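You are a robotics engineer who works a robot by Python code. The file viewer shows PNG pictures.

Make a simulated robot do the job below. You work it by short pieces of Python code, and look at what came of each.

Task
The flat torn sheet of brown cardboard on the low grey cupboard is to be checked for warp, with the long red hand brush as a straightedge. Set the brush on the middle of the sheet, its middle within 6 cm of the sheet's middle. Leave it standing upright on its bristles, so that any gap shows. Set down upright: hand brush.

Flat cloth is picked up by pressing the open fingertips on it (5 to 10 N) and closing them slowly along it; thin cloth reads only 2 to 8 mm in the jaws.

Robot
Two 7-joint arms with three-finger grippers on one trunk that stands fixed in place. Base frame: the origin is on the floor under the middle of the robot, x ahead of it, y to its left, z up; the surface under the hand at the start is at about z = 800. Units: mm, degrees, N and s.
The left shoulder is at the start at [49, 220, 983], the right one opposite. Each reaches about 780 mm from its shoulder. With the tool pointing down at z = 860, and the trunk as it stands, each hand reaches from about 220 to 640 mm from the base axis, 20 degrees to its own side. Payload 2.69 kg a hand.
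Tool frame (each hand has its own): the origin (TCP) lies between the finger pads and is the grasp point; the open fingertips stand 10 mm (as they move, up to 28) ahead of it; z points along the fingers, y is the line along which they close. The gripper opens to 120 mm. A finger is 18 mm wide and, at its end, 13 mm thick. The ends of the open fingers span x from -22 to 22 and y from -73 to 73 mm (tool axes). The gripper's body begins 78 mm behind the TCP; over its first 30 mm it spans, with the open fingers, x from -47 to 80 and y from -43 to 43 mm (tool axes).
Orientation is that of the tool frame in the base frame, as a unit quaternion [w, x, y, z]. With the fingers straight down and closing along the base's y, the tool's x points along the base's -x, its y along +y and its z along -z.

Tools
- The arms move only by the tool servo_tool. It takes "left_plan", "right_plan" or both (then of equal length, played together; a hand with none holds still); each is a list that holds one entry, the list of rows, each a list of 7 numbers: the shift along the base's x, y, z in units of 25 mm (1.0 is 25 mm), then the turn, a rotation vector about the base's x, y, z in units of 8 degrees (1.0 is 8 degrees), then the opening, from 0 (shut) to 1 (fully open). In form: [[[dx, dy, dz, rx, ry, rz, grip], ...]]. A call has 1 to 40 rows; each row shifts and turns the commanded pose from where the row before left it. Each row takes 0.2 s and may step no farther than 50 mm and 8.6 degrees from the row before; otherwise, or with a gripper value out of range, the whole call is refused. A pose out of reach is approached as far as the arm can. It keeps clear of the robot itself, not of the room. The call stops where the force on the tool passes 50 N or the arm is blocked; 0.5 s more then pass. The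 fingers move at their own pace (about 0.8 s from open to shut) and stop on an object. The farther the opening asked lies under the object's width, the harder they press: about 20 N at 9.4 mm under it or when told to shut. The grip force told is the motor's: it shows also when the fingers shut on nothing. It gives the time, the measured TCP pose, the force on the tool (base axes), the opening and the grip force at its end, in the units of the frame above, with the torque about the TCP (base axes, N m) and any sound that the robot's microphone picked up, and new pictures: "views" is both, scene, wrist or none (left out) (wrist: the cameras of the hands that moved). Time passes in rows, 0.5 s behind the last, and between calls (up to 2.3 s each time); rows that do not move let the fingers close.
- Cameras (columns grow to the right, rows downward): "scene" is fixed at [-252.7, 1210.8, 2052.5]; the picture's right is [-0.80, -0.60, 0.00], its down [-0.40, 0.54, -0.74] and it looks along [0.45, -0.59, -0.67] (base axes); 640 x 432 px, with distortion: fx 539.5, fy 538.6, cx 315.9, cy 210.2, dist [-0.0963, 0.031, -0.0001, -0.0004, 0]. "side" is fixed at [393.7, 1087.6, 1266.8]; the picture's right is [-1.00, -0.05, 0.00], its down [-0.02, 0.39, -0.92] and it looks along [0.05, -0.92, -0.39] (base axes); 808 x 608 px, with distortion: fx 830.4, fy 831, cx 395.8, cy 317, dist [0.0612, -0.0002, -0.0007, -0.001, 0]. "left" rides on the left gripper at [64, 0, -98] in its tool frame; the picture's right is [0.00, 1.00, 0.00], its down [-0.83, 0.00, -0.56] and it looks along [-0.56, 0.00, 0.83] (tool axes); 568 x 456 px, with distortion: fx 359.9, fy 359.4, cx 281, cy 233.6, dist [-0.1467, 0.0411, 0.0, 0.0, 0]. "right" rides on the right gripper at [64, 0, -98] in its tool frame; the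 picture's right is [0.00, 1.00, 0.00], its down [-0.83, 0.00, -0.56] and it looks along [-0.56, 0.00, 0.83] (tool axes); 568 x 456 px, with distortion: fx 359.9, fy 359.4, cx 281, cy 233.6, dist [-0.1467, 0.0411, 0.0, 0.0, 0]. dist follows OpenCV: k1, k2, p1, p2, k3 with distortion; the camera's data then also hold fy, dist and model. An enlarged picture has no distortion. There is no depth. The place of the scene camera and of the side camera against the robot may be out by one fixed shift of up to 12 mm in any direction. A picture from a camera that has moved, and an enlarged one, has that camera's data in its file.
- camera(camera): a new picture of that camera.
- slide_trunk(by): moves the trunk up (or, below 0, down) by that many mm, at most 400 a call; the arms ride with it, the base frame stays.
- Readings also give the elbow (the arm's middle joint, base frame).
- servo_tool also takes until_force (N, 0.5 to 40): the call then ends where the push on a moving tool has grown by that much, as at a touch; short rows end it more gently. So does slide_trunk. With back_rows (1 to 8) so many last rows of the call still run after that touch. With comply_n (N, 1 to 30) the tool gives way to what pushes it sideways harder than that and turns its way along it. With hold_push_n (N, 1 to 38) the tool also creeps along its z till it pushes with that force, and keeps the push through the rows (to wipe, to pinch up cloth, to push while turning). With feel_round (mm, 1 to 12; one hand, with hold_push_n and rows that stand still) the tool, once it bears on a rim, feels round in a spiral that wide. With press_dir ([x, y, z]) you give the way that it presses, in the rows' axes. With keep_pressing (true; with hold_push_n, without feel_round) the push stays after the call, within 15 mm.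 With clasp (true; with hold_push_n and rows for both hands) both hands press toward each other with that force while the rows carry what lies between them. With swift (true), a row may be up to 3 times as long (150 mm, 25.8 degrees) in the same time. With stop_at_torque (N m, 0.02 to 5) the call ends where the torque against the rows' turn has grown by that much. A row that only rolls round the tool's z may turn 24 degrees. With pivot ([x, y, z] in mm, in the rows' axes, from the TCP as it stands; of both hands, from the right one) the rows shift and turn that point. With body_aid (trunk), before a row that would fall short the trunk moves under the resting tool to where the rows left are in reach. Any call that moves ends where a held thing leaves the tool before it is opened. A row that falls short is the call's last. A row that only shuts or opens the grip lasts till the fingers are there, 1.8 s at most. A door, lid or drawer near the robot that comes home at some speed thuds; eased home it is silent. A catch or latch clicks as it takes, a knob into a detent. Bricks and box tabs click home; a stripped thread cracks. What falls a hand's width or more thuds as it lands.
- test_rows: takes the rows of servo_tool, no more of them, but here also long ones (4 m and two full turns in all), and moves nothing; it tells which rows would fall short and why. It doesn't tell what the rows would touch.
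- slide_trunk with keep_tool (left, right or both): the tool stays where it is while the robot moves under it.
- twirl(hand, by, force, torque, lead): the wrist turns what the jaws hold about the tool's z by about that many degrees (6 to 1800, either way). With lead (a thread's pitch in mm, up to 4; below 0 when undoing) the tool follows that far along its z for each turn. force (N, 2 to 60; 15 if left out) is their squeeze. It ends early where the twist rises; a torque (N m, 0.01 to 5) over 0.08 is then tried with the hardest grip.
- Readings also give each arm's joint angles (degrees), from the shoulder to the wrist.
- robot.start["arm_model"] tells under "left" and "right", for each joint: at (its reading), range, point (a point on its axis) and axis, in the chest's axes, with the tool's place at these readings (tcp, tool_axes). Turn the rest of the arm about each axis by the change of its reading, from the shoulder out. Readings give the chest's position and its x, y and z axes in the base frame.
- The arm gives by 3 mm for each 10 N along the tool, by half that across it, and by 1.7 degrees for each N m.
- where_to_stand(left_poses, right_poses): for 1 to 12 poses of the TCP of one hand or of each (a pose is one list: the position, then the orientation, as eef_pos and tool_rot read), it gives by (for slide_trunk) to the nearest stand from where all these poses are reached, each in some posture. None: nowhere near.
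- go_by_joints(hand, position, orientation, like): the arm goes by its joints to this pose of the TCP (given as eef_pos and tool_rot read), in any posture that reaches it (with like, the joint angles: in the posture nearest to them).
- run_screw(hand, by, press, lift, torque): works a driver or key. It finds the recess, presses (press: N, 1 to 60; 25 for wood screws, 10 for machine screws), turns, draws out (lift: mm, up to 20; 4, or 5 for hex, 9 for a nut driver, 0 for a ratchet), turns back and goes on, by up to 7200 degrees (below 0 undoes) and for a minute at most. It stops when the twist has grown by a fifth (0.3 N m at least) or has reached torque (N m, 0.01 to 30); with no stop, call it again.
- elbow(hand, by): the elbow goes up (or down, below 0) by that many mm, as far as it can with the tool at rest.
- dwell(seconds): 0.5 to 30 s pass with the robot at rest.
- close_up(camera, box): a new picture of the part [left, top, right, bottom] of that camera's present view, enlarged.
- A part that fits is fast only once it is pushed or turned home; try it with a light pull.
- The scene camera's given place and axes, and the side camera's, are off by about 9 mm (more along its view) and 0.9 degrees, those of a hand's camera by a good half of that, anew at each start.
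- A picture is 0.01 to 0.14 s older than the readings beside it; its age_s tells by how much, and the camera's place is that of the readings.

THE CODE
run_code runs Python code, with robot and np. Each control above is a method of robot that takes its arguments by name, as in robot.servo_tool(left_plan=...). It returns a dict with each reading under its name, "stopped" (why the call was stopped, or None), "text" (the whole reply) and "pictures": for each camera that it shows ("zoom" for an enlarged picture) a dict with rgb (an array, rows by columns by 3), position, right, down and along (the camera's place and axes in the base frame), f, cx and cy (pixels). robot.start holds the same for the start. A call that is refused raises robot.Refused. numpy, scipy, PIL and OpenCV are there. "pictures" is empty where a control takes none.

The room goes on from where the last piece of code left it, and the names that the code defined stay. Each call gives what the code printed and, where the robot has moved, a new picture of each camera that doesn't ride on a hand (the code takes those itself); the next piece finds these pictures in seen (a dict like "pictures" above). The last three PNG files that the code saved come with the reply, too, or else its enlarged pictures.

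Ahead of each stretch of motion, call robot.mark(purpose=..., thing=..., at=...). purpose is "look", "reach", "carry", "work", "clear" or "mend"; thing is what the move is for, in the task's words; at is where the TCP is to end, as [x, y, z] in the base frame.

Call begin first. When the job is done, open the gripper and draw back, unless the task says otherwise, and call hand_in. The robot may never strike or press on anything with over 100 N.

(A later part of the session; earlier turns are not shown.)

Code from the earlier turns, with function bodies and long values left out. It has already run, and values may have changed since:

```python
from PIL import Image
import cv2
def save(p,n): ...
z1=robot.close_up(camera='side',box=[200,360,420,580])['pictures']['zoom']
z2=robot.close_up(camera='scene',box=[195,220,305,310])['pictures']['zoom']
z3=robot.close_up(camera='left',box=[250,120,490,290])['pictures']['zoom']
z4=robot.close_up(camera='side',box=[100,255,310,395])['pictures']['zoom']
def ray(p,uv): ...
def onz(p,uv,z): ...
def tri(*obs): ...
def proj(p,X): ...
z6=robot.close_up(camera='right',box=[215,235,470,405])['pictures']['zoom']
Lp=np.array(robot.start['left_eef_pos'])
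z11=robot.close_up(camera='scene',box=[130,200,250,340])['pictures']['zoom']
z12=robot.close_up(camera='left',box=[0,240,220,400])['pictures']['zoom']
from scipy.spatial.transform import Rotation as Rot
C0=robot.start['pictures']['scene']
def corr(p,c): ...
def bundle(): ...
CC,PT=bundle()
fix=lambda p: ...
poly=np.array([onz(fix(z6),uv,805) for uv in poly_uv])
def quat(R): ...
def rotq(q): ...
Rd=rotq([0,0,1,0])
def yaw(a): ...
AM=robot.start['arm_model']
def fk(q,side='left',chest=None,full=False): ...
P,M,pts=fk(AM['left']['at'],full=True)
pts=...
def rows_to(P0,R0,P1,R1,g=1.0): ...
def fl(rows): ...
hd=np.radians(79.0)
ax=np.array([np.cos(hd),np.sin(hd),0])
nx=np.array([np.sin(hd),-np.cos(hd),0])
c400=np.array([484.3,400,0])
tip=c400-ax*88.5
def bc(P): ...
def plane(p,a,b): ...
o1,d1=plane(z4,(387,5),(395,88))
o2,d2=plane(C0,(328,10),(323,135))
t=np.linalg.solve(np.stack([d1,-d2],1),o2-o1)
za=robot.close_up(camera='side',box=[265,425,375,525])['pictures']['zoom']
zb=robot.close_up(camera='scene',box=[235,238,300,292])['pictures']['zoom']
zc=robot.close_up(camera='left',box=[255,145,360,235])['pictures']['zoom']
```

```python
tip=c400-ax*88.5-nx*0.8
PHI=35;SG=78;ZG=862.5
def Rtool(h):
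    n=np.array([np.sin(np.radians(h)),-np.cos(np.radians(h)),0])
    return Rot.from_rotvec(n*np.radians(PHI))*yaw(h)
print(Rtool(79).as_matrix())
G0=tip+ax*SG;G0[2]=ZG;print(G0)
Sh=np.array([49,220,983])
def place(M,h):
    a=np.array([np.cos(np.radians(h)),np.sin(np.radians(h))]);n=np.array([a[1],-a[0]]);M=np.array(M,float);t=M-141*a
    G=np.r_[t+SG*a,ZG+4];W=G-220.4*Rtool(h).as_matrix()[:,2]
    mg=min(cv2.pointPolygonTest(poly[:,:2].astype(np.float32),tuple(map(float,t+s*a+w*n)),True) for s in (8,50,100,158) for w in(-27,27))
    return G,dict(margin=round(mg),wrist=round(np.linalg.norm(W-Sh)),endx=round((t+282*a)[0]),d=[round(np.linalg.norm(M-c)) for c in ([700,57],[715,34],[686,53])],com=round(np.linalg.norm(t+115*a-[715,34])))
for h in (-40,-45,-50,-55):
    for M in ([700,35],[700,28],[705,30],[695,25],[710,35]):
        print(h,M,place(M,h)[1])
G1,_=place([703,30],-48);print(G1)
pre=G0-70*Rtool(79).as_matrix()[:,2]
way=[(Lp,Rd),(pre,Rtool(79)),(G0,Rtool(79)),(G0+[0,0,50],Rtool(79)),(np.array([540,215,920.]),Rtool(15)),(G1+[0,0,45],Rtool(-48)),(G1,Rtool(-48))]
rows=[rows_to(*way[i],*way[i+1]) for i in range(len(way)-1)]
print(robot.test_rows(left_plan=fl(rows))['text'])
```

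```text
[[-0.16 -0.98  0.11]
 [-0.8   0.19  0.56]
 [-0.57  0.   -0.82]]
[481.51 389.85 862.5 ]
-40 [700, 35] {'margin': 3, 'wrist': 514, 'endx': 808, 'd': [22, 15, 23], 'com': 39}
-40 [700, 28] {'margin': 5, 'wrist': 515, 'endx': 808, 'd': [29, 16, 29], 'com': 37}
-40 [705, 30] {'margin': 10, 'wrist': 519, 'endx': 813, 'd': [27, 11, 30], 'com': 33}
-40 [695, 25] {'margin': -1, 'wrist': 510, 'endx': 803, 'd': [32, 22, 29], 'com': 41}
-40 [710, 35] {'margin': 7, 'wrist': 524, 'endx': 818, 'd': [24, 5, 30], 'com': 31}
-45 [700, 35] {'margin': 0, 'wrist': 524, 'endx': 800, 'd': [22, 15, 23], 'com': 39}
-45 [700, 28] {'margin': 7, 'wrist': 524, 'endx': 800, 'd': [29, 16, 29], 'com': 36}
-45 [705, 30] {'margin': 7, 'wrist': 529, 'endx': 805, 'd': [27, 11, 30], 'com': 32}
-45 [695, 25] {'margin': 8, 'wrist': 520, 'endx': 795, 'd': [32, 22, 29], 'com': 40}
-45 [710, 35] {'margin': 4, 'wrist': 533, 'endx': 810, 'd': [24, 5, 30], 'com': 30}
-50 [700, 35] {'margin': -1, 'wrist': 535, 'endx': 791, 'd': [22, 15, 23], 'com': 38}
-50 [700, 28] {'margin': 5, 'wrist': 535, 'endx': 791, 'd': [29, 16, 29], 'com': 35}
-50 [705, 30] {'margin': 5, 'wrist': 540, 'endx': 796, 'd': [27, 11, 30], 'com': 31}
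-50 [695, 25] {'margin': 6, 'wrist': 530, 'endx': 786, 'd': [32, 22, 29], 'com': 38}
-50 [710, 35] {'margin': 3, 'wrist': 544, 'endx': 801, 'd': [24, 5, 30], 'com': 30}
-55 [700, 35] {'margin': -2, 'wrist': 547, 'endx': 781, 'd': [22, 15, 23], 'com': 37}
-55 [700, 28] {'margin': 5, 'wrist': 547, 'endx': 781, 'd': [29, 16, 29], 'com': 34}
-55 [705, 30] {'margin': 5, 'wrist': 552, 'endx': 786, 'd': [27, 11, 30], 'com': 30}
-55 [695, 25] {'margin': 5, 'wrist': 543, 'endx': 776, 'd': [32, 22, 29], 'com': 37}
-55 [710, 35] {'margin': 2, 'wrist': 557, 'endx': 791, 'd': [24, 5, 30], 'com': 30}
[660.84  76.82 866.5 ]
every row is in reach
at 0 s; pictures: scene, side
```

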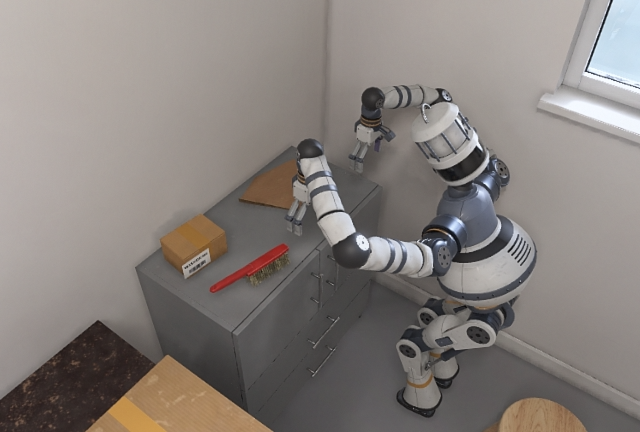

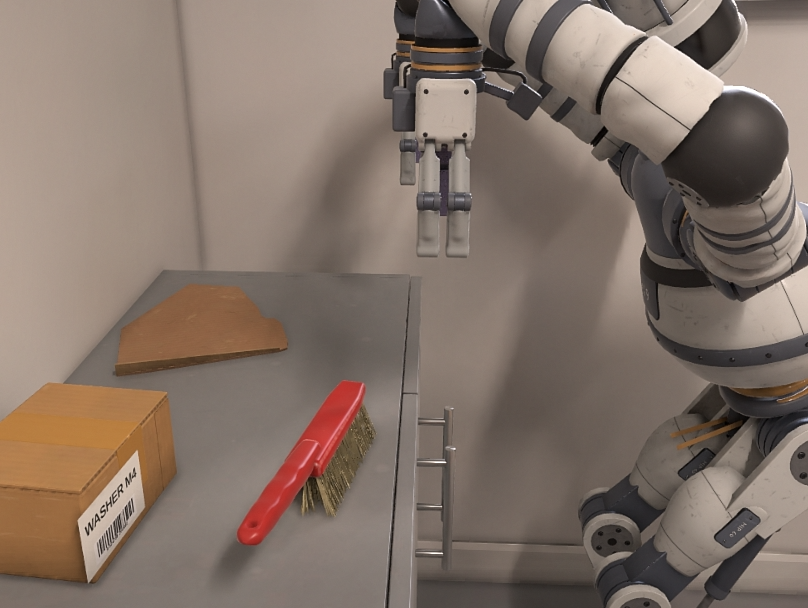

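```python
def ease(n,r=0.25):
    t=(np.arange(n)+.5)/n;v=np.minimum(1,np.minimum(t,1-t)/r);return np.cumsum(v)/v.sum()
def mkrows(P0,R0,poses):
    rows=[];P,R=np.array(P0,float),R0
    for P1,R1,g in poses:
        rows.append(rows_to(P,R,P1,R1,g));P,R=np.array(P1,float),R1
    return rows
def line(P0,R0,P1,R1,n,g0,g1):
    rv=(R1*R0.inv()).as_rotvec()
    return [(P0+(np.array(P1)-P0)*s,Rot.from_rotvec(rv*s)*R0,g0+(g1-g0)*s) for s in ease(n)]
GO=72/120
rows=mkrows(Lp,Rd,line(Lp,Rd,pre,Rtool(79),14,1,GO))
print(np.linalg.norm(np.array(rows)[:,3:6],axis=1).max()*8)
t=robot.test_rows(left_plan=fl(rows))['text'];print(t)
if 'every row' in t:
    robot.mark(purpose='reach',thing='hand brush',at=G0.round(1).tolist())
    r=robot.servo_tool(left_plan=fl(rows),views='wrist');print(r['text'])
    L1=r['pictures']['left'];L1['cam']='left'
    def overlay(p,polys,name,sc=2):
        im=cv2.resize(p['rgb'],None,fx=sc,fy=sc,interpolation=cv2.INTER_CUBIC).copy()
        for P,c,f in polys:
            uv=(proj(fix(p) if f else p,P)+.5)*sc-.5;cv2.polylines(im,[uv.round().astype(np.int32)],False,c,1,cv2.LINE_AA)
        Image.fromarray(im).save(name)
    def model(tip,ax,nx,z0):
        f=lambda s,w,z:np.r_[(tip+ax*s+nx*w)[:2],z0+z]
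        return [np.array([f(*q) for q in [(2,-12,57),(35,-16,57),(70,-17,57),(160,-17,57),(160,17,57),(70,17,57),(35,16,57),(2,12,57),(2,-12,57)]]),np.array([f(2,0,59),f(139,0,59),f(139,0,67),f(270,0,72)]),np.array([f(8,-26,0),f(8,26,0),f(156,26,0),f(156,-26,0),f(8,-26,0)])]
    overlay(L1,[(m_,(0,255,0),True) for m_ in model(tip,ax,nx,801)],'l1.png')
```

```text
8.062431961174411
every row is in reach
clock: 3.4
left_eef_pos: [473.7, 349.6, 920.7]
left_tool_rot: [0.231, -0.606, 0.737, 0.19]
left_force: [0.6, 0.3, 0.3]
left_ft_torque: [0.0, 0.03, 0.04]
left_gripper_width: 71.6
left_gripper_force: 0.0
left_joint angles: [155.6, 41.1, 55.3, 96.0, -90.5, -101.3, 121.6]
left_elbow: [237.8, 393.9, 1124.6]
right_eef_pos: [405.4, -34.5, 1007.2]
right_tool_rot: [0.001, 0.0, 1.0, 0.0]
right_force: [-0.6, 0.5, 0.2]
right_ft_torque: [-0.02, -0.01, 0.04]
right_gripper_width: 119.9
right_gripper_force: 0.1
right_joint angles: [150.2, 14.3, 89.2, 78.9, 122.2, 103.5, -111.7]
right_elbow: [286.4, -263.8, 1152.2]
left joints allow a turn about the tool's z of: [290.0, -50.0]
trunk travel left (down, up): [-354.0, 84.0]
chest position: [30.4, -0.7, 992.1]
chest axes: [[0.9051, 0.0, -0.4252], [0.0, 1.0, 0.0], [0.4252, 0.0, 0.9051]]
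at 3 s; pictures: scene, side, l1.png
```

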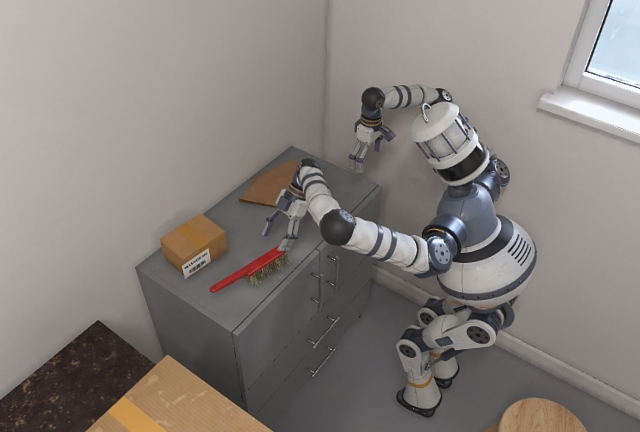

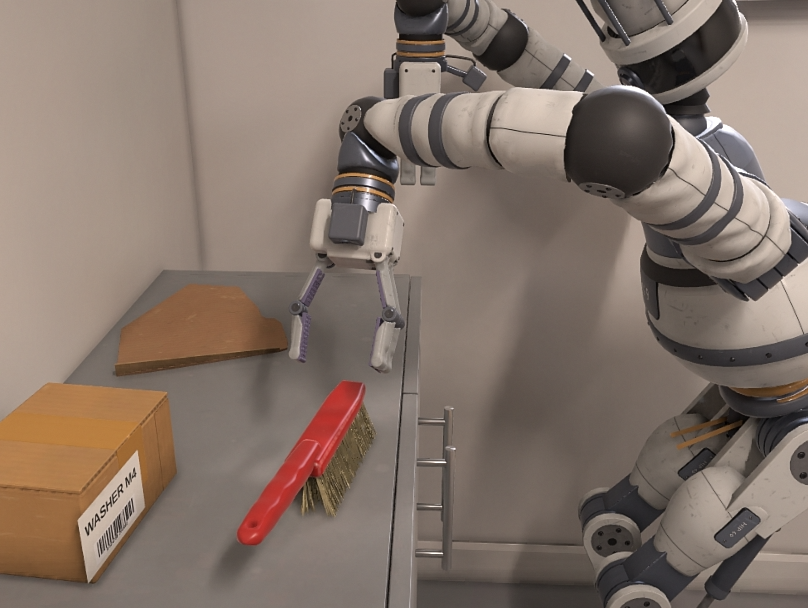

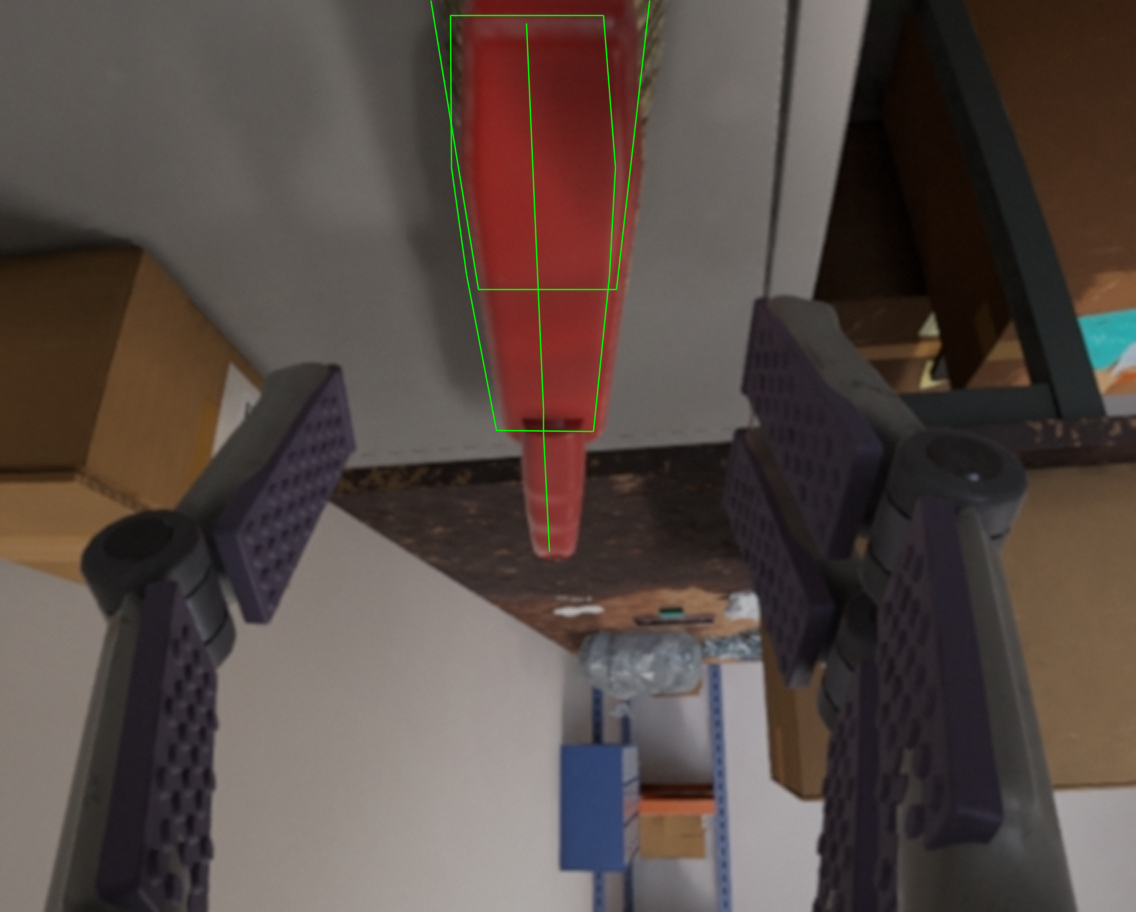

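```python
tip=tip-nx*2.0
G0=tip+ax*SG;G0[2]=ZG-0.5
rows=mkrows(pre,Rtool(79),line(pre,Rtool(79),G0,Rtool(79),7,GO,60/120))
robot.mark(purpose='reach',thing='hand brush',at=G0.round(1).tolist())
r=robot.servo_tool(left_plan=fl(rows),views='wrist');print(r['text'])
L2=r['pictures']['left'];L2['cam']='left'
overlay(L2,[(m_,(0,255,0),True) for m_ in model(tip,ax,nx,801)[1:2]],'l2.png')
zs=robot.close_up(camera='side',box=[250,310,430,490])['pictures']['zoom']; save(zs,'zs.png')
zt=robot.close_up(camera='scene',box=[230,215,320,290])['pictures']['zoom']; save(zt,'zt.png')
```

```text
clock: 5.1
left_eef_pos: [480.0, 390.3, 862.8]
left_tool_rot: [0.231, -0.607, 0.736, 0.192]
left_force: [-0.1, 0.0, 0.8]
left_ft_torque: [0.03, -0.04, 0.02]
left_gripper_width: 60.3
left_gripper_force: 0.0
left_joint angles: [151.1, 45.7, 49.9, 96.9, -97.0, -93.7, 121.4]
left_elbow: [237.0, 413.4, 1096.5]
right_eef_pos: [405.5, -34.4, 1007.0]
right_tool_rot: [0.001, 0.0, 1.0, 0.0]
right_force: [-0.6, -0.4, -1.1]
right_ft_torque: [0.02, 0.01, 0.0]
right_gripper_width: 119.9
right_gripper_force: 0.0
right_joint angles: [150.1, 14.3, 89.1, 78.9, 122.2, 103.5, -111.7]
right_elbow: [286.4, -263.8, 1152.2]
left joints allow a turn about the tool's z of: [290.0, -50.0]
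trunk travel left (down, up): [-354.0, 84.0]
chest position: [30.3, -0.6, 992.3]
chest axes: [[0.9052, 0.0, -0.4249], [0.0, 1.0, -0.0001], [0.4249, 0.0001, 0.9052]]
at 5 s; pictures: scene, side, l2.png, zs.png, zt.png
```

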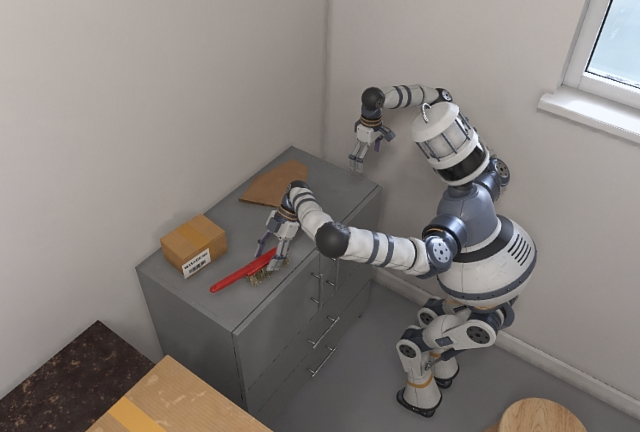

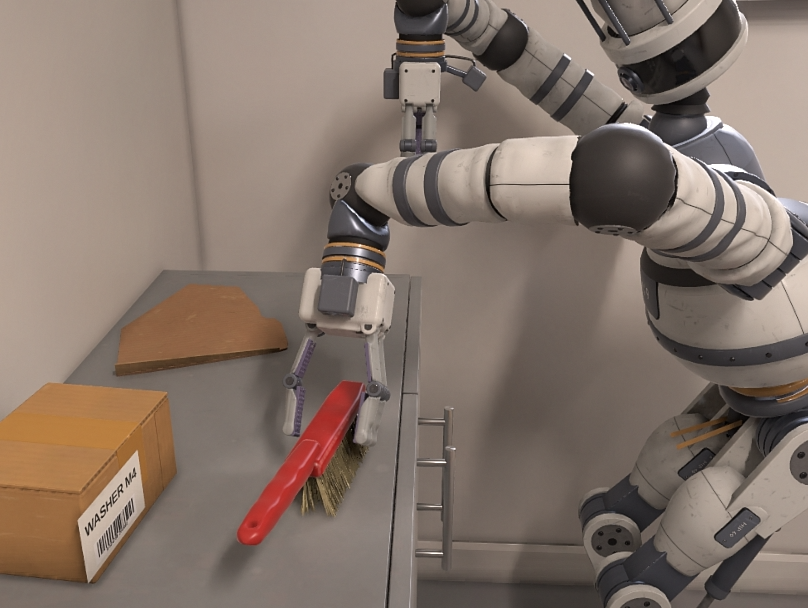

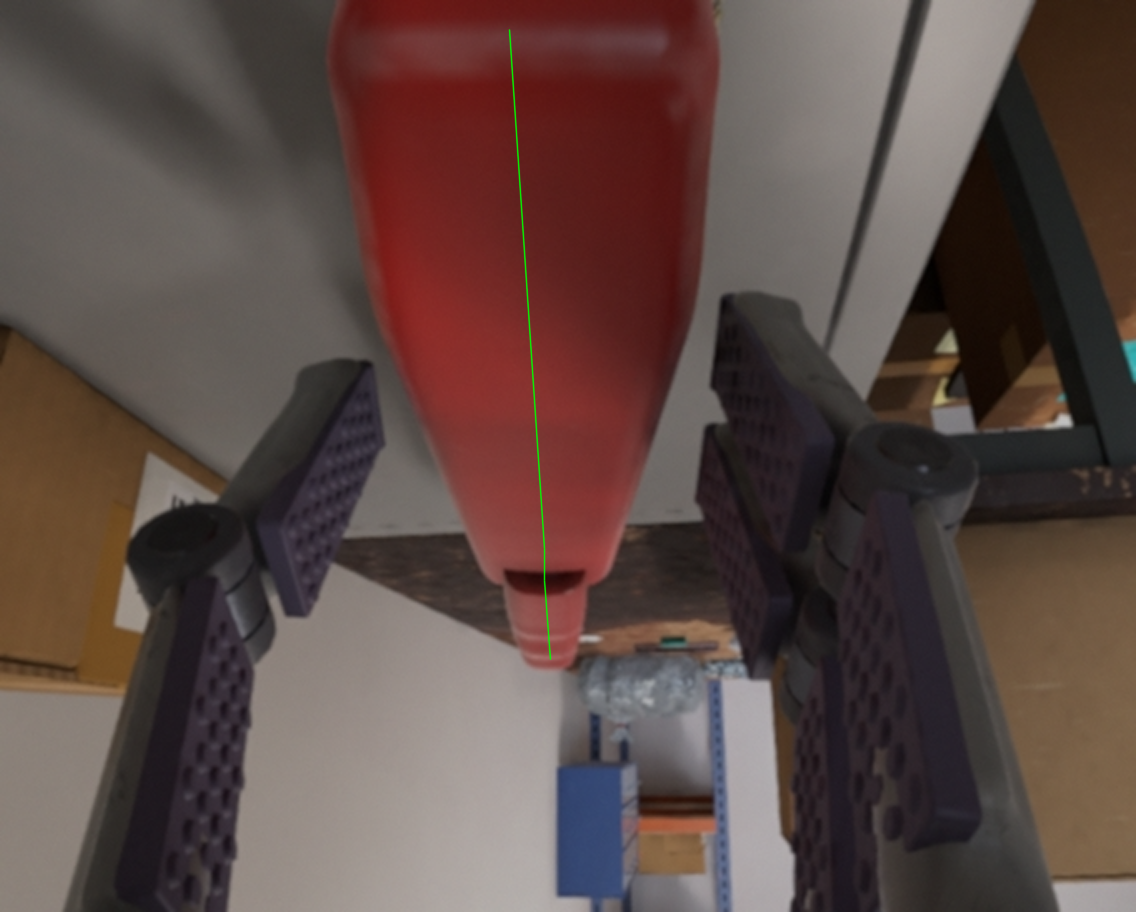

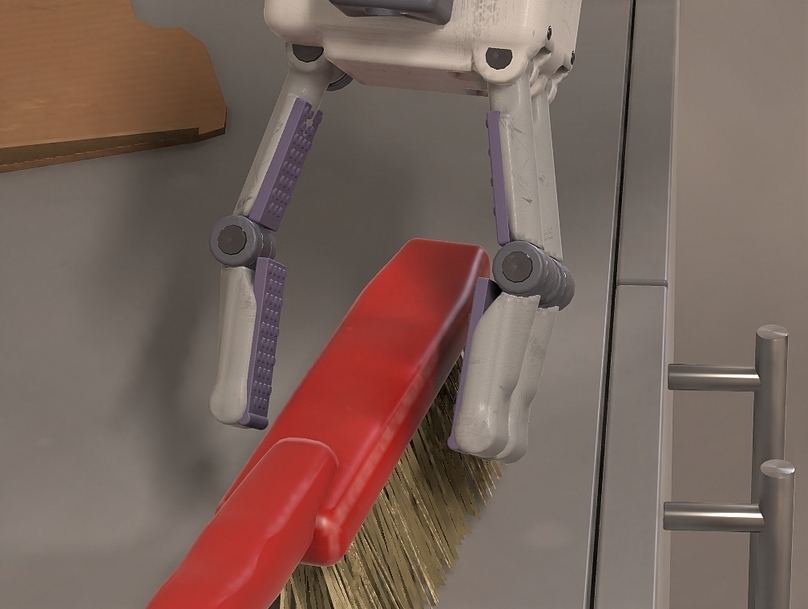

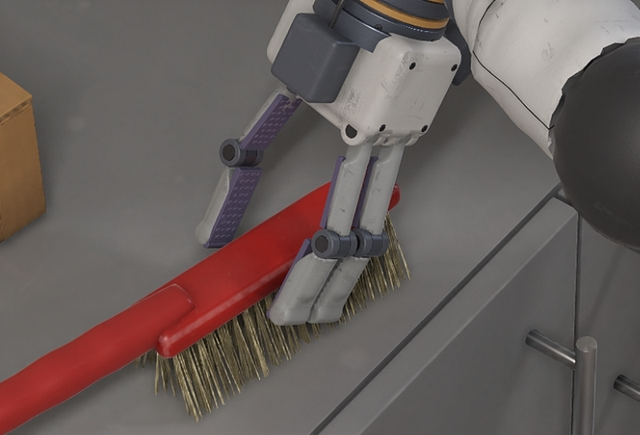

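```python
zs['cam']='side';zt['cam']='scene'
Pm=np.array(r['left_eef_pos']);Rm=rotq(r['left_tool_rot'])
for nm,o in {'thumb upper tip':[(zs,(250,420)),(zt,(208,246)),(L2,(192,221))],'thumb upper base':[(zs,(272,263)),(zt,(241,171)),(L2,(153,306))],'finger upper tip':[(zs,(452,440)),(L2,(348,248))],'hFR':[(zs,(335,455)),(zt,(194,303)),(L2,(292,287))]}.items():
    X,e=tri(*[(fix(p),uv) for p,uv in o]);print(nm,X,e,'tool',Rm.inv().apply(X-Pm),'brush',bc(X))
```

```text
thumb upper tip [514.4 405.8 848.9] [0.4, 0.3, 0.2] tool [ -9.9  -30.87  23.79] brush [ 99.9  31.2 848.9]
thumb upper base [511.  380.3 886.2] [1.4, 0.3, 1.4] tool [-10.22 -32.28 -21.49] brush [ 74.3  32.8 886.2]
finger upper tip [454.9 427.5 856.7] [0.6, 0.6] tool [-22.5   31.69  23.25] brush [109.9 -31.3 856.7]
hFR [483.  452.  866.8] [1.0, 0.7, 1.3] tool [-52.4    8.77  31.77] brush [139.3  -8.4 866.8]
at 5 s; pictures: none, as the robot has not moved
```

```python
rows=[[0,0,-1.25/25,0,0,0,50/120],[0,0,-1.25/25,0,0,0,41/120],[0,0,0,0,0,0,34/120],[0,0,0,0,0,0,26/120],[0,0,0,0,0,0,0]]
G0=G0+[0,0,-2.5]
robot.mark(purpose='reach',thing='hand brush',at=G0.round(1).tolist())
r=robot.servo_tool(left_plan=fl(rows),views='wrist');print(r['text'])
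rg=r
L3=r['pictures']['left'];L3['cam']='left'
overlay(L3,[(m_,(0,255,0),True) for m_ in model(tip,ax,nx,801)[1:2]],'l3.png')
zs=robot.close_up(camera='side',box=[200,360,420,580])['pictures']['zoom']; save(zs,'zs.png')
```

```text
clock: 6.5
left_eef_pos: [479.1, 391.0, 859.2]
left_tool_rot: [0.232, -0.606, 0.737, 0.192]
left_force: [0.4, -0.2, -0.5]
left_mean force: [0.77, 0.02, 0.49]
left_ft_torque: [0.02, 0.0, 0.0]
left_gripper_width: 36.1
left_gripper_force: 19.8
left_joint angles: [150.5, 46.2, 51.0, 97.4, -97.7, -94.3, 121.7]
left_elbow: [237.0, 415.6, 1093.5]
right_eef_pos: [405.5, -34.5, 1006.9]
right_tool_rot: [0.001, 0.0, 1.0, 0.0]
right_force: [-0.8, -0.6, -0.2]
right_mean force: [0.17, -0.08, -0.21]
right_ft_torque: [-0.03, -0.02, -0.02]
right_gripper_width: 119.9
right_gripper_force: 0.0
right_joint angles: [150.3, 14.3, 89.2, 78.7, 122.3, 103.7, -111.8]
right_elbow: [285.3, -263.1, 1150.3]
left joints allow a turn about the tool's z of: [290.0, -50.0]
trunk travel left (down, up): [-354.0, 84.0]
chest position: [32.5, 0.3, 992.4]
chest axes: [[0.9041, 0.0, -0.4273], [0.0, 1.0, 0.0], [0.4273, 0.0, 0.9041]]
at 7 s; pictures: scene, side, l3.png, zs.png
```

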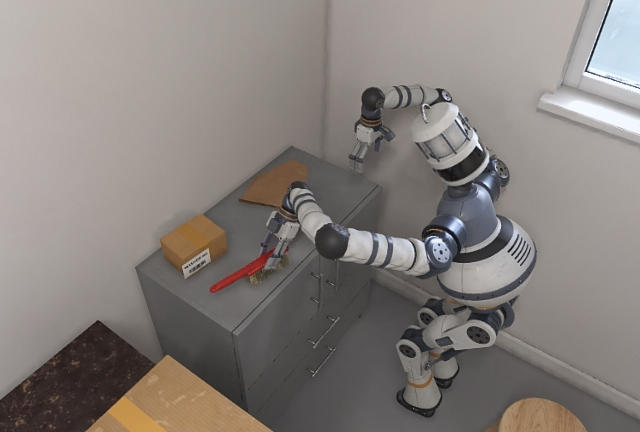

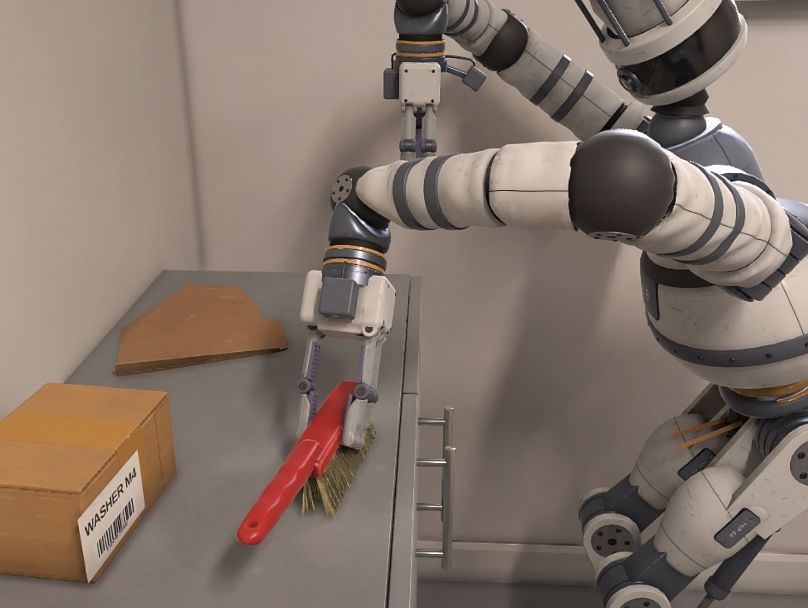

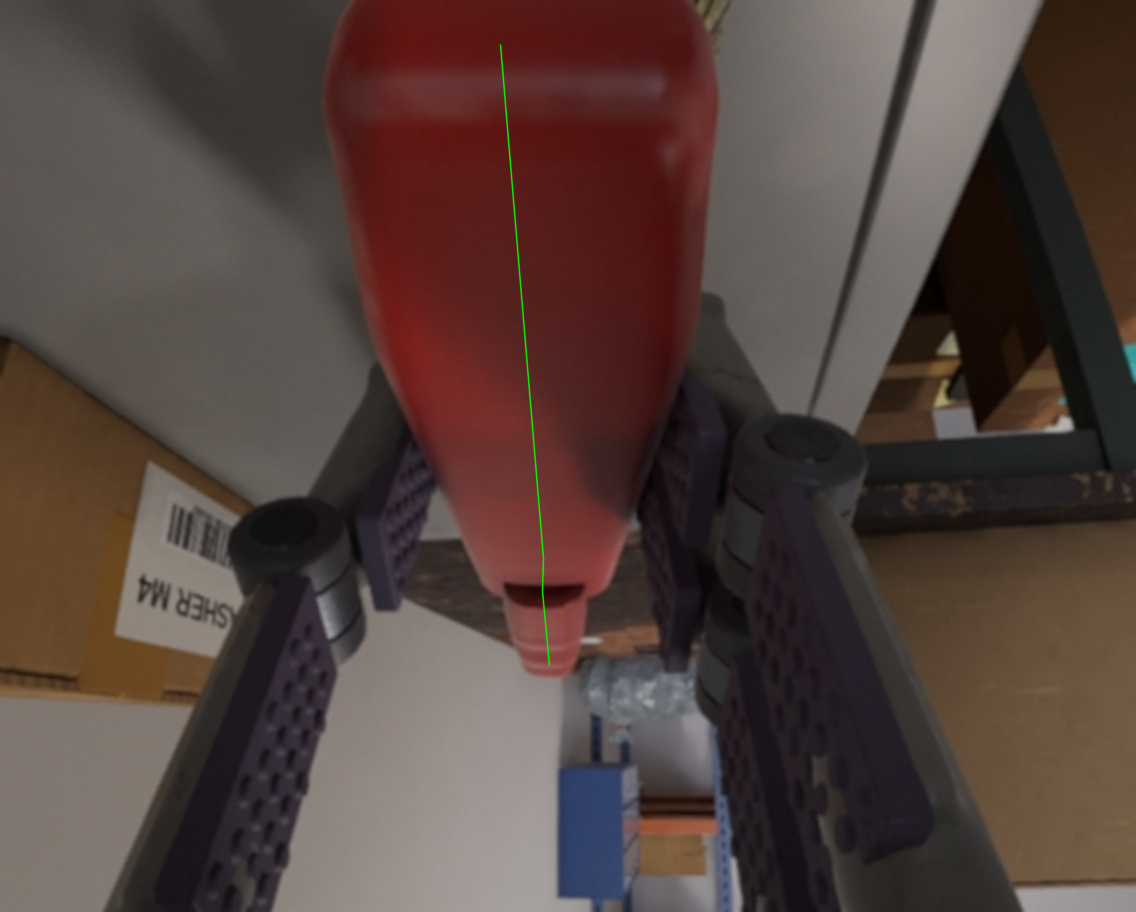

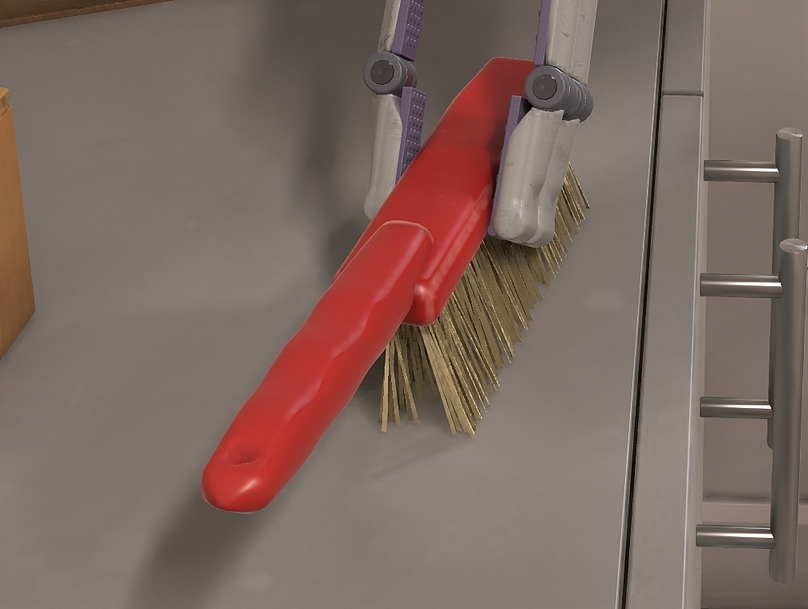

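```python
H1=-48
G1,info=place([702,22],H1);G1[2]=G0[2]+4;print(G1,info)
N=26
s=np.r_[np.zeros(2),ease(N-2,0.25)]
Cb=np.array([485,150.])
poses=[]
box=np.array([PT[k][:2] for k in('boxTopFR','boxTopBR','boxTopBL','boxTopFL')],np.float32)
sm=lambda x:(lambda c:c*c*(3-2*c))(np.clip(x,0,1))
for i,si in enumerate(s):
    xy=(1-si)**2*G0[:2]+2*si*(1-si)*Cb+si**2*G1[:2]
    z=G0[2]+58*sm((i+1)/6)-28*sm((i+1-19)/7)
    h=79+(H1-79)*si
    poses.append((np.r_[xy,z],Rtool(h),0))
    a=np.array([np.cos(np.radians(h)),np.sin(np.radians(h))]);end=xy+204*a
    W=np.r_[xy,z]-220.4*Rtool(h).as_matrix()[:,2]
    print(i,np.r_[xy,z].round(0),round(h),'end',end.round(0),'box',round(-cv2.pointPolygonTest(box,tuple(map(float,end)),True)),'wrist',W.round(0),round(np.linalg.norm(W-Sh)))
rows=mkrows(G0,Rtool(79),poses)
print(np.linalg.norm(np.array(rows)[:,3:6],axis=1).max()*8,np.linalg.norm(np.array(rows)[:,:3],axis=1).max()*25)
print(robot.test_rows(left_plan=fl(rows+[[0,0,-1.2,0,0,0,0]]))['text'])
```

```text
[659.84  68.82 863.5 ] {'margin': 12, 'wrist': 533, 'endx': 796, 'd': [35, 18, 35], 'com': 31}
0 [480. 390. 864.] 79 end [518. 590.] box 134 wrist [ 455.  266. 1044.] 414
1 [480. 390. 875.] 79 end [518. 590.] box 134 wrist [ 455.  266. 1055.] 415
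2 [480. 388. 888.] 78 end [521. 588.] box 131 wrist [ 454.  264. 1069.] 417
3 [480. 381. 902.] 77 end [527. 580.] box 124 wrist [ 451.  258. 1083.] 416
4 [480. 370. 913.] 74 end [538. 566.] box 111 wrist [ 445.  249. 1094.] 412
5 [481. 356. 918.] 70 end [552. 547.] box 94 wrist [ 437.  237. 1098.] 405
6 [483. 337. 918.] 64 end [572. 521.] box 72 wrist [ 428.  223. 1098.] 396
7 [486. 315. 918.] 58 end [595. 487.] box 46 wrist [ 419.  208. 1098.] 387
8 [490. 291. 918.] 51 end [619. 449.] box 17 wrist [ 410.  193. 1098.] 380
9 [496. 269. 918.] 44 end [643. 410.] box -4 wrist [ 404.  182. 1098.] 375
10 [502. 248. 918.] 37 end [666. 370.] box 33 wrist [ 401.  172. 1098.] 373
11 [509. 227. 918.] 30 end [687. 328.] box 71 wrist [ 400.  165. 1098.] 373
12 [518. 208. 918.] 23 end [706. 286.] box 111 wrist [ 401.  160. 1098.] 375
13 [527. 190. 918.] 16 end [724. 244.] box 150 wrist [ 406.  156. 1098.] 380
14 [538. 172. 918.] 8 end [740. 202.] box 190 wrist [ 413.  154. 1098.] 387
15 [549. 156. 918.] 1 end [753. 161.] box 232 wrist [ 423.  153. 1098.] 397
16 [562. 141. 918.] -6 end [765. 120.] box 273 wrist [ 436.  153. 1098.] 410
17 [576. 126. 918.] -13 end [775.  81.] box 312 wrist [ 452.  154. 1098.] 425
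18 [591. 113. 918.] -20 end [782.  44.] box 351 wrist [ 472.  156. 1098.] 443
19 [606. 100. 916.] -27 end [788.   8.] box 386 wrist [ 493.  157. 1096.] 463
20 [622.  90. 912.] -33 end [792. -22.] box 417 wrist [ 516.  159. 1092.] 483
21 [635.  82. 906.] -39 end [794. -46.] box 441 wrist [ 536.  161. 1087.] 502
22 [646.  76. 901.] -43 end [795. -63.] box 458 wrist [ 553.  162. 1081.] 516
23 [653.  72. 895.] -46 end [796. -74.] box 469 wrist [ 565.  162. 1076.] 527
24 [658.  70. 891.] -47 end [796. -81.] box 476 wrist [ 573.  163. 1072.] 534
25 [660.  69. 890.] -48 end [796. -83.] box 478 wrist [ 575.  163. 1070.] 536
7.055555555555573 23.643692258515824
every row is in reach
at 7 s; pictures: scene, side
```

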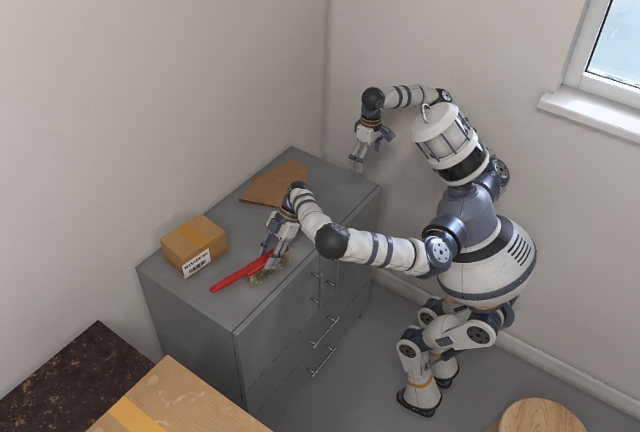

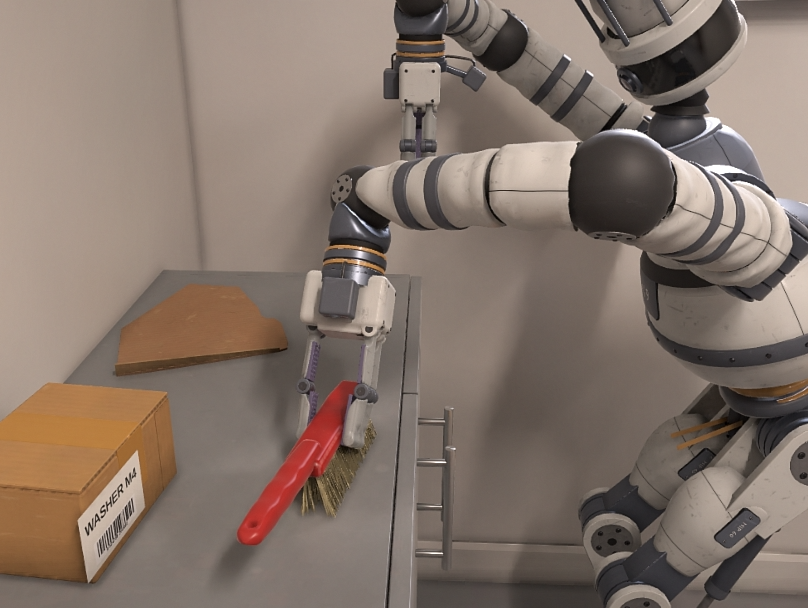

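```python
poses=[];chk=[]
Cb=np.array([475,145.])
for i,si in enumerate(s):
    xy=(1-si)**2*G0[:2]+2*si*(1-si)*Cb+si**2*G1[:2]
    z=G0[2]+58*sm((i+1)/6)-28*sm((i+1-19)/7)
    h=79+(H1-79)*(si-0.75*si*(1-si)**2)
    poses.append((np.r_[xy,z],Rtool(h),0))
    a=np.array([np.cos(np.radians(h)),np.sin(np.radians(h))]);end=xy+204*a
    chk.append((end[0],-cv2.pointPolygonTest(box,tuple(map(float,end)),True)))
chk=np.array(chk);rows=mkrows(G0,Rtool(79),poses)
mr=np.linalg.norm(np.array(rows)[:,3:6],axis=1).max()*8
t=robot.test_rows(left_plan=fl(rows+[[0,0,-1.2,0,0,0,0]]))['text'];print(chk[:,0].max(),chk[:,1].min(),mr,t)
if 'every row' in t and chk[:,0].max()<799 and chk[:,1].min()>25 and mr<8.6:
    robot.mark(purpose='carry',thing='hand brush',at=G1.round(1).tolist())
    r=robot.servo_tool(left_plan=fl(rows),views='wrist');print(r['text'])
    cur=poses[-1][0]
    L4=r['pictures']['left'];L4['cam']='left'
    overlay(L4,[(poly[[12,0,1,2,3,4]],(0,255,0),True)],'l4.png')
    zs=robot.close_up(camera='side',box=[100,215,320,390])['pictures']['zoom'];zs['cam']='side'
    zt=robot.close_up(camera='scene',box=[230,135,330,220])['pictures']['zoom'];zt['cam']='scene'
    a1=np.array([np.cos(np.radians(H1)),np.sin(np.radians(H1)),0]);n1=np.array([a1[1],-a1[0],0])
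    Pm=np.array(r['left_eef_pos']);tip1=Pm-SG*a1
    ms=[(m_,(0,255,0),True) for m_ in model(tip1,a1,n1,801+Pm[2]-859.2)]+[(model(tip1,a1,n1,805)[2],(0,255,255),True)]
    overlay(zs,ms,'zs.png',1);overlay(zt,ms,'zt.png',1)
```

```text
796.347415496599 5.888599455089206 8.803112139917703 every row is in reach
at 7 s; pictures: scene, side
```

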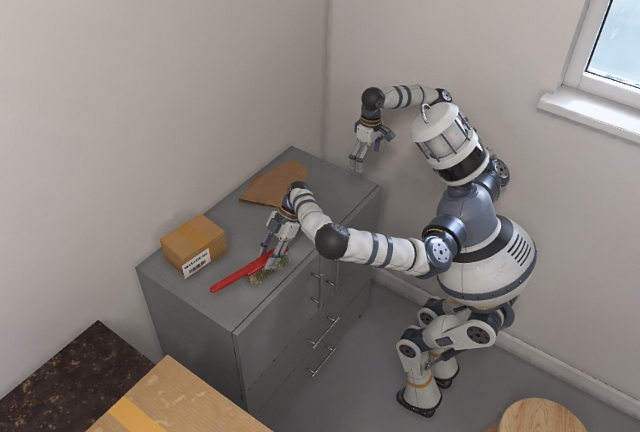

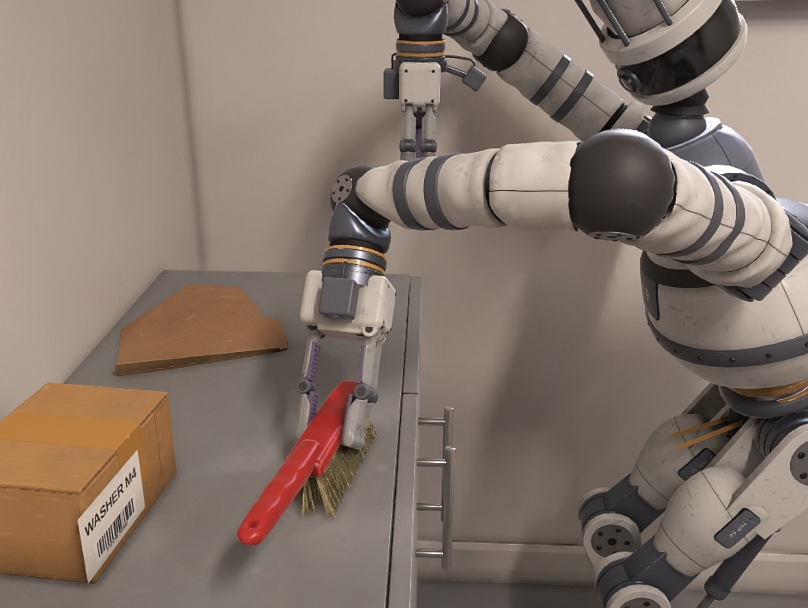

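```python
poses=[];chk=[]
Cb=np.array([475,145.])
for i,si in enumerate(s):
    xy=(1-si)**2*G0[:2]+2*si*(1-si)*Cb+si**2*G1[:2]
    z=G0[2]+80*sm((i+1)/8)-50*sm((i+1-15)/11)
    h=79+(H1-79)*(si-0.4*si*(1-si)**2)
    poses.append((np.r_[xy,z],Rtool(h),0))
    a=np.array([np.cos(np.radians(h)),np.sin(np.radians(h))]);end=xy+204*a
    chk.append((end[0],max(-cv2.pointPolygonTest(box,tuple(map(float,end)),True),z-6-892)))
chk=np.array(chk);rows=mkrows(G0,Rtool(79),poses)
mr=np.linalg.norm(np.array(rows)[:,3:6],axis=1).max()*8
t=robot.test_rows(left_plan=fl(rows+[[0,0,-1.2,0,0,0,0]]))['text'];print(chk[:,0].max(),chk[:,1].min(),mr,t)
if 'every row' in t and chk[:,0].max()<799 and chk[:,1].min()>25 and mr<8.6:
    robot.mark(purpose='carry',thing='hand brush',at=G1.round(1).tolist())
    r=robot.servo_tool(left_plan=fl(rows),views='wrist');print(r['text'])
    cur=poses[-1][0]
    L4=r['pictures']['left'];L4['cam']='left'
    overlay(L4,[(poly[[12,0,1,2,3,4]],(0,255,0),True)],'l4.png')
    zs=robot.close_up(camera='side',box=[100,215,320,390])['pictures']['zoom'];zs['cam']='side'
    zt=robot.close_up(camera='scene',box=[230,135,330,220])['pictures']['zoom'];zt['cam']='scene'
    a1=np.array([np.cos(np.radians(H1)),np.sin(np.radians(H1)),0]);n1=np.array([a1[1],-a1[0],0])
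    Pm=np.array(r['left_eef_pos']);tip1=Pm-SG*a1
    ms=[(m_,(0,255,0),True) for m_ in model(tip1,a1,n1,801+Pm[2]-859.2)]+[(model(tip1,a1,n1,805)[2],(0,255,255),True)]
    overlay(zs,ms,'zs.png',1);overlay(zt,ms,'zt.png',1)
```

```text
796.347415496599 41.5 7.987585733882042 every row is in reach
clock: 12.1
left_eef_pos: [659.5, 67.7, 889.3]
left_tool_rot: [0.272, 0.389, 0.872, -0.122]
left_force: [-0.1, 0.2, -2.2]
left_ft_torque: [0.04, 0.03, 0.02]
left_gripper_width: 36.1
left_gripper_force: 19.3
left_joint angles: [127.2, 16.0, 83.9, 46.8, -68.8, -62.8, -19.4]
left_elbow: [329.8, 274.3, 1039.4]
right_eef_pos: [405.7, -34.5, 1006.8]
right_tool_rot: [0.001, 0.0, 1.0, 0.0]
right_force: [0.3, -0.6, -0.8]
right_ft_torque: [0.0, 0.01, 0.0]
right_gripper_width: 119.9
right_gripper_force: 0.0
right_joint angles: [150.5, 14.2, 89.3, 78.7, 122.3, 103.8, -111.8]
right_elbow: [286.1, -262.5, 1147.4]
left joints allow a turn about the tool's z of: [150.0, -200.0]
trunk travel left (down, up): [-354.0, 84.0]
chest position: [31.5, -0.0, 990.9]
chest axes: [[0.9036, 0.0, -0.4285], [0.0, 1.0, 0.0001], [0.4285, -0.0001, 0.9036]]
at 12 s; pictures: scene, side, l4.png, zs.png, zt.png
```

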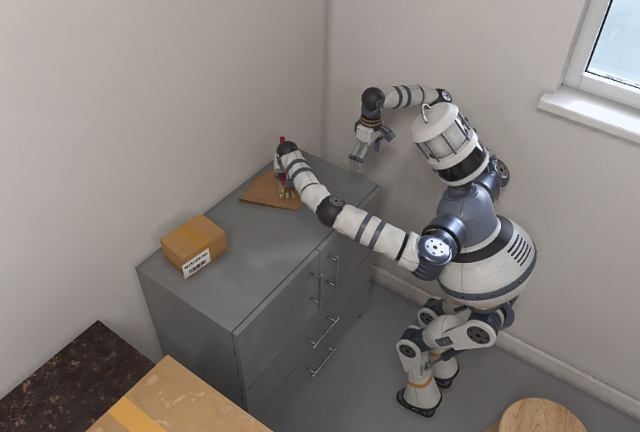

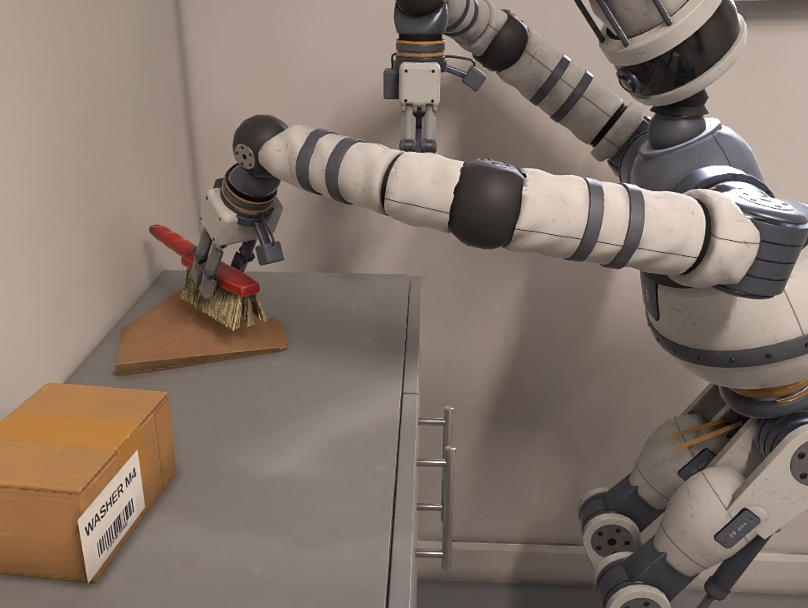

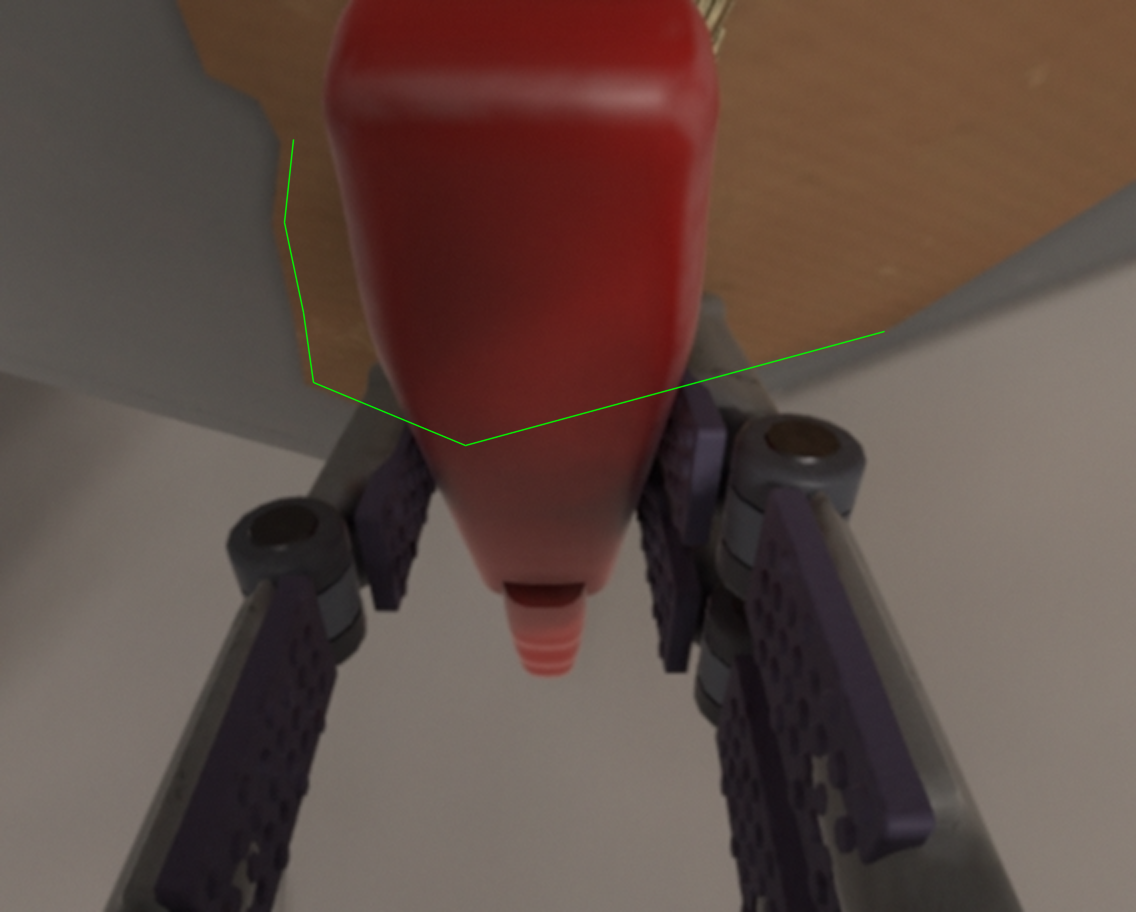

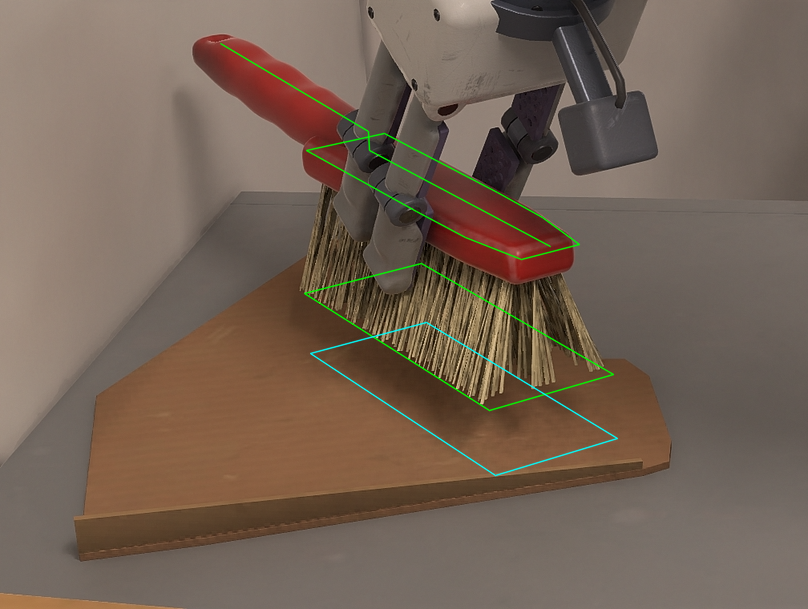

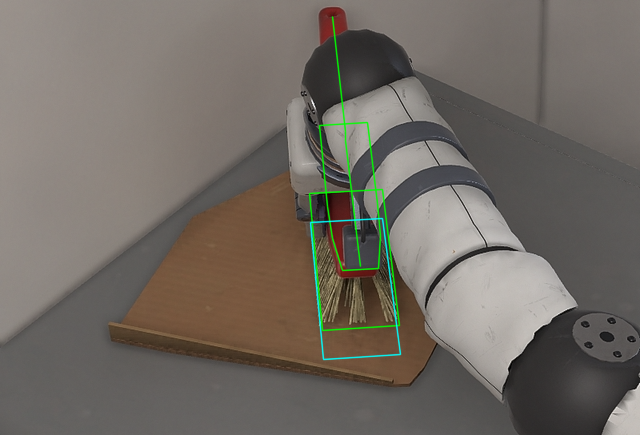

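```python
rows=[[0,0,-d/25,0,0,0,0] for d in (4,5,5,4.5,3,2,1.5,1.2,1.2,1.2,1.2)]
robot.mark(purpose='carry',thing='hand brush',at=G1.round(1).tolist())
r=robot.servo_tool(left_plan=fl(rows),until_force=3.5,views='wrist');print(r['text'])
save(r['pictures']['left'],'l5.png')
zs=robot.close_up(camera='side',box=[100,215,320,390])['pictures']['zoom'];zs['cam']='side';save(zs,'zs.png')
print(np.degrees((rotq(r['left_tool_rot'])*Rtool(H1).inv()).as_rotvec()))
```

```text
clock: 14.9
left_eef_pos: [658.9, 69.2, 862.1]
left_tool_rot: [0.275, 0.387, 0.871, -0.123]
left_force: [0.1, -0.2, -1.0]
left_ft_torque: [0.04, 0.05, 0.01]
left_gripper_width: 36.1
left_gripper_force: 19.6
left_joint angles: [125.1, 17.7, 82.2, 50.3, -69.2, -58.6, -18.5]
left_elbow: [331.5, 281.2, 1027.7]
right_eef_pos: [405.6, -34.5, 1006.8]
right_tool_rot: [0.001, 0.0, 1.0, 0.0]
right_force: [-0.8, 0.2, -1.0]
right_ft_torque: [0.03, 0.04, 0.02]
right_gripper_width: 119.9
right_gripper_force: 0.0
right_joint angles: [150.5, 14.2, 89.3, 78.7, 122.3, 103.8, -111.8]
right_elbow: [286.8, -265.8, 1149.7]
left joints allow a turn about the tool's z of: [150.0, -200.0]
trunk travel left (down, up): [-353.0, 85.0]
chest position: [31.5, 0.1, 990.9]
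chest axes: [[0.9035, 0.0, -0.4285], [0.0, 1.0, 0.0], [0.4285, 0.0, 0.9035]]
stopped in row 11 (left hand): the force on the tool changed by as much as was asked; the commanded pose now lies on the row's line, as far along as the tool got
[-0.11  0.01  0.06]
at 15 s; pictures: scene, side, l5.png, zs.png
```

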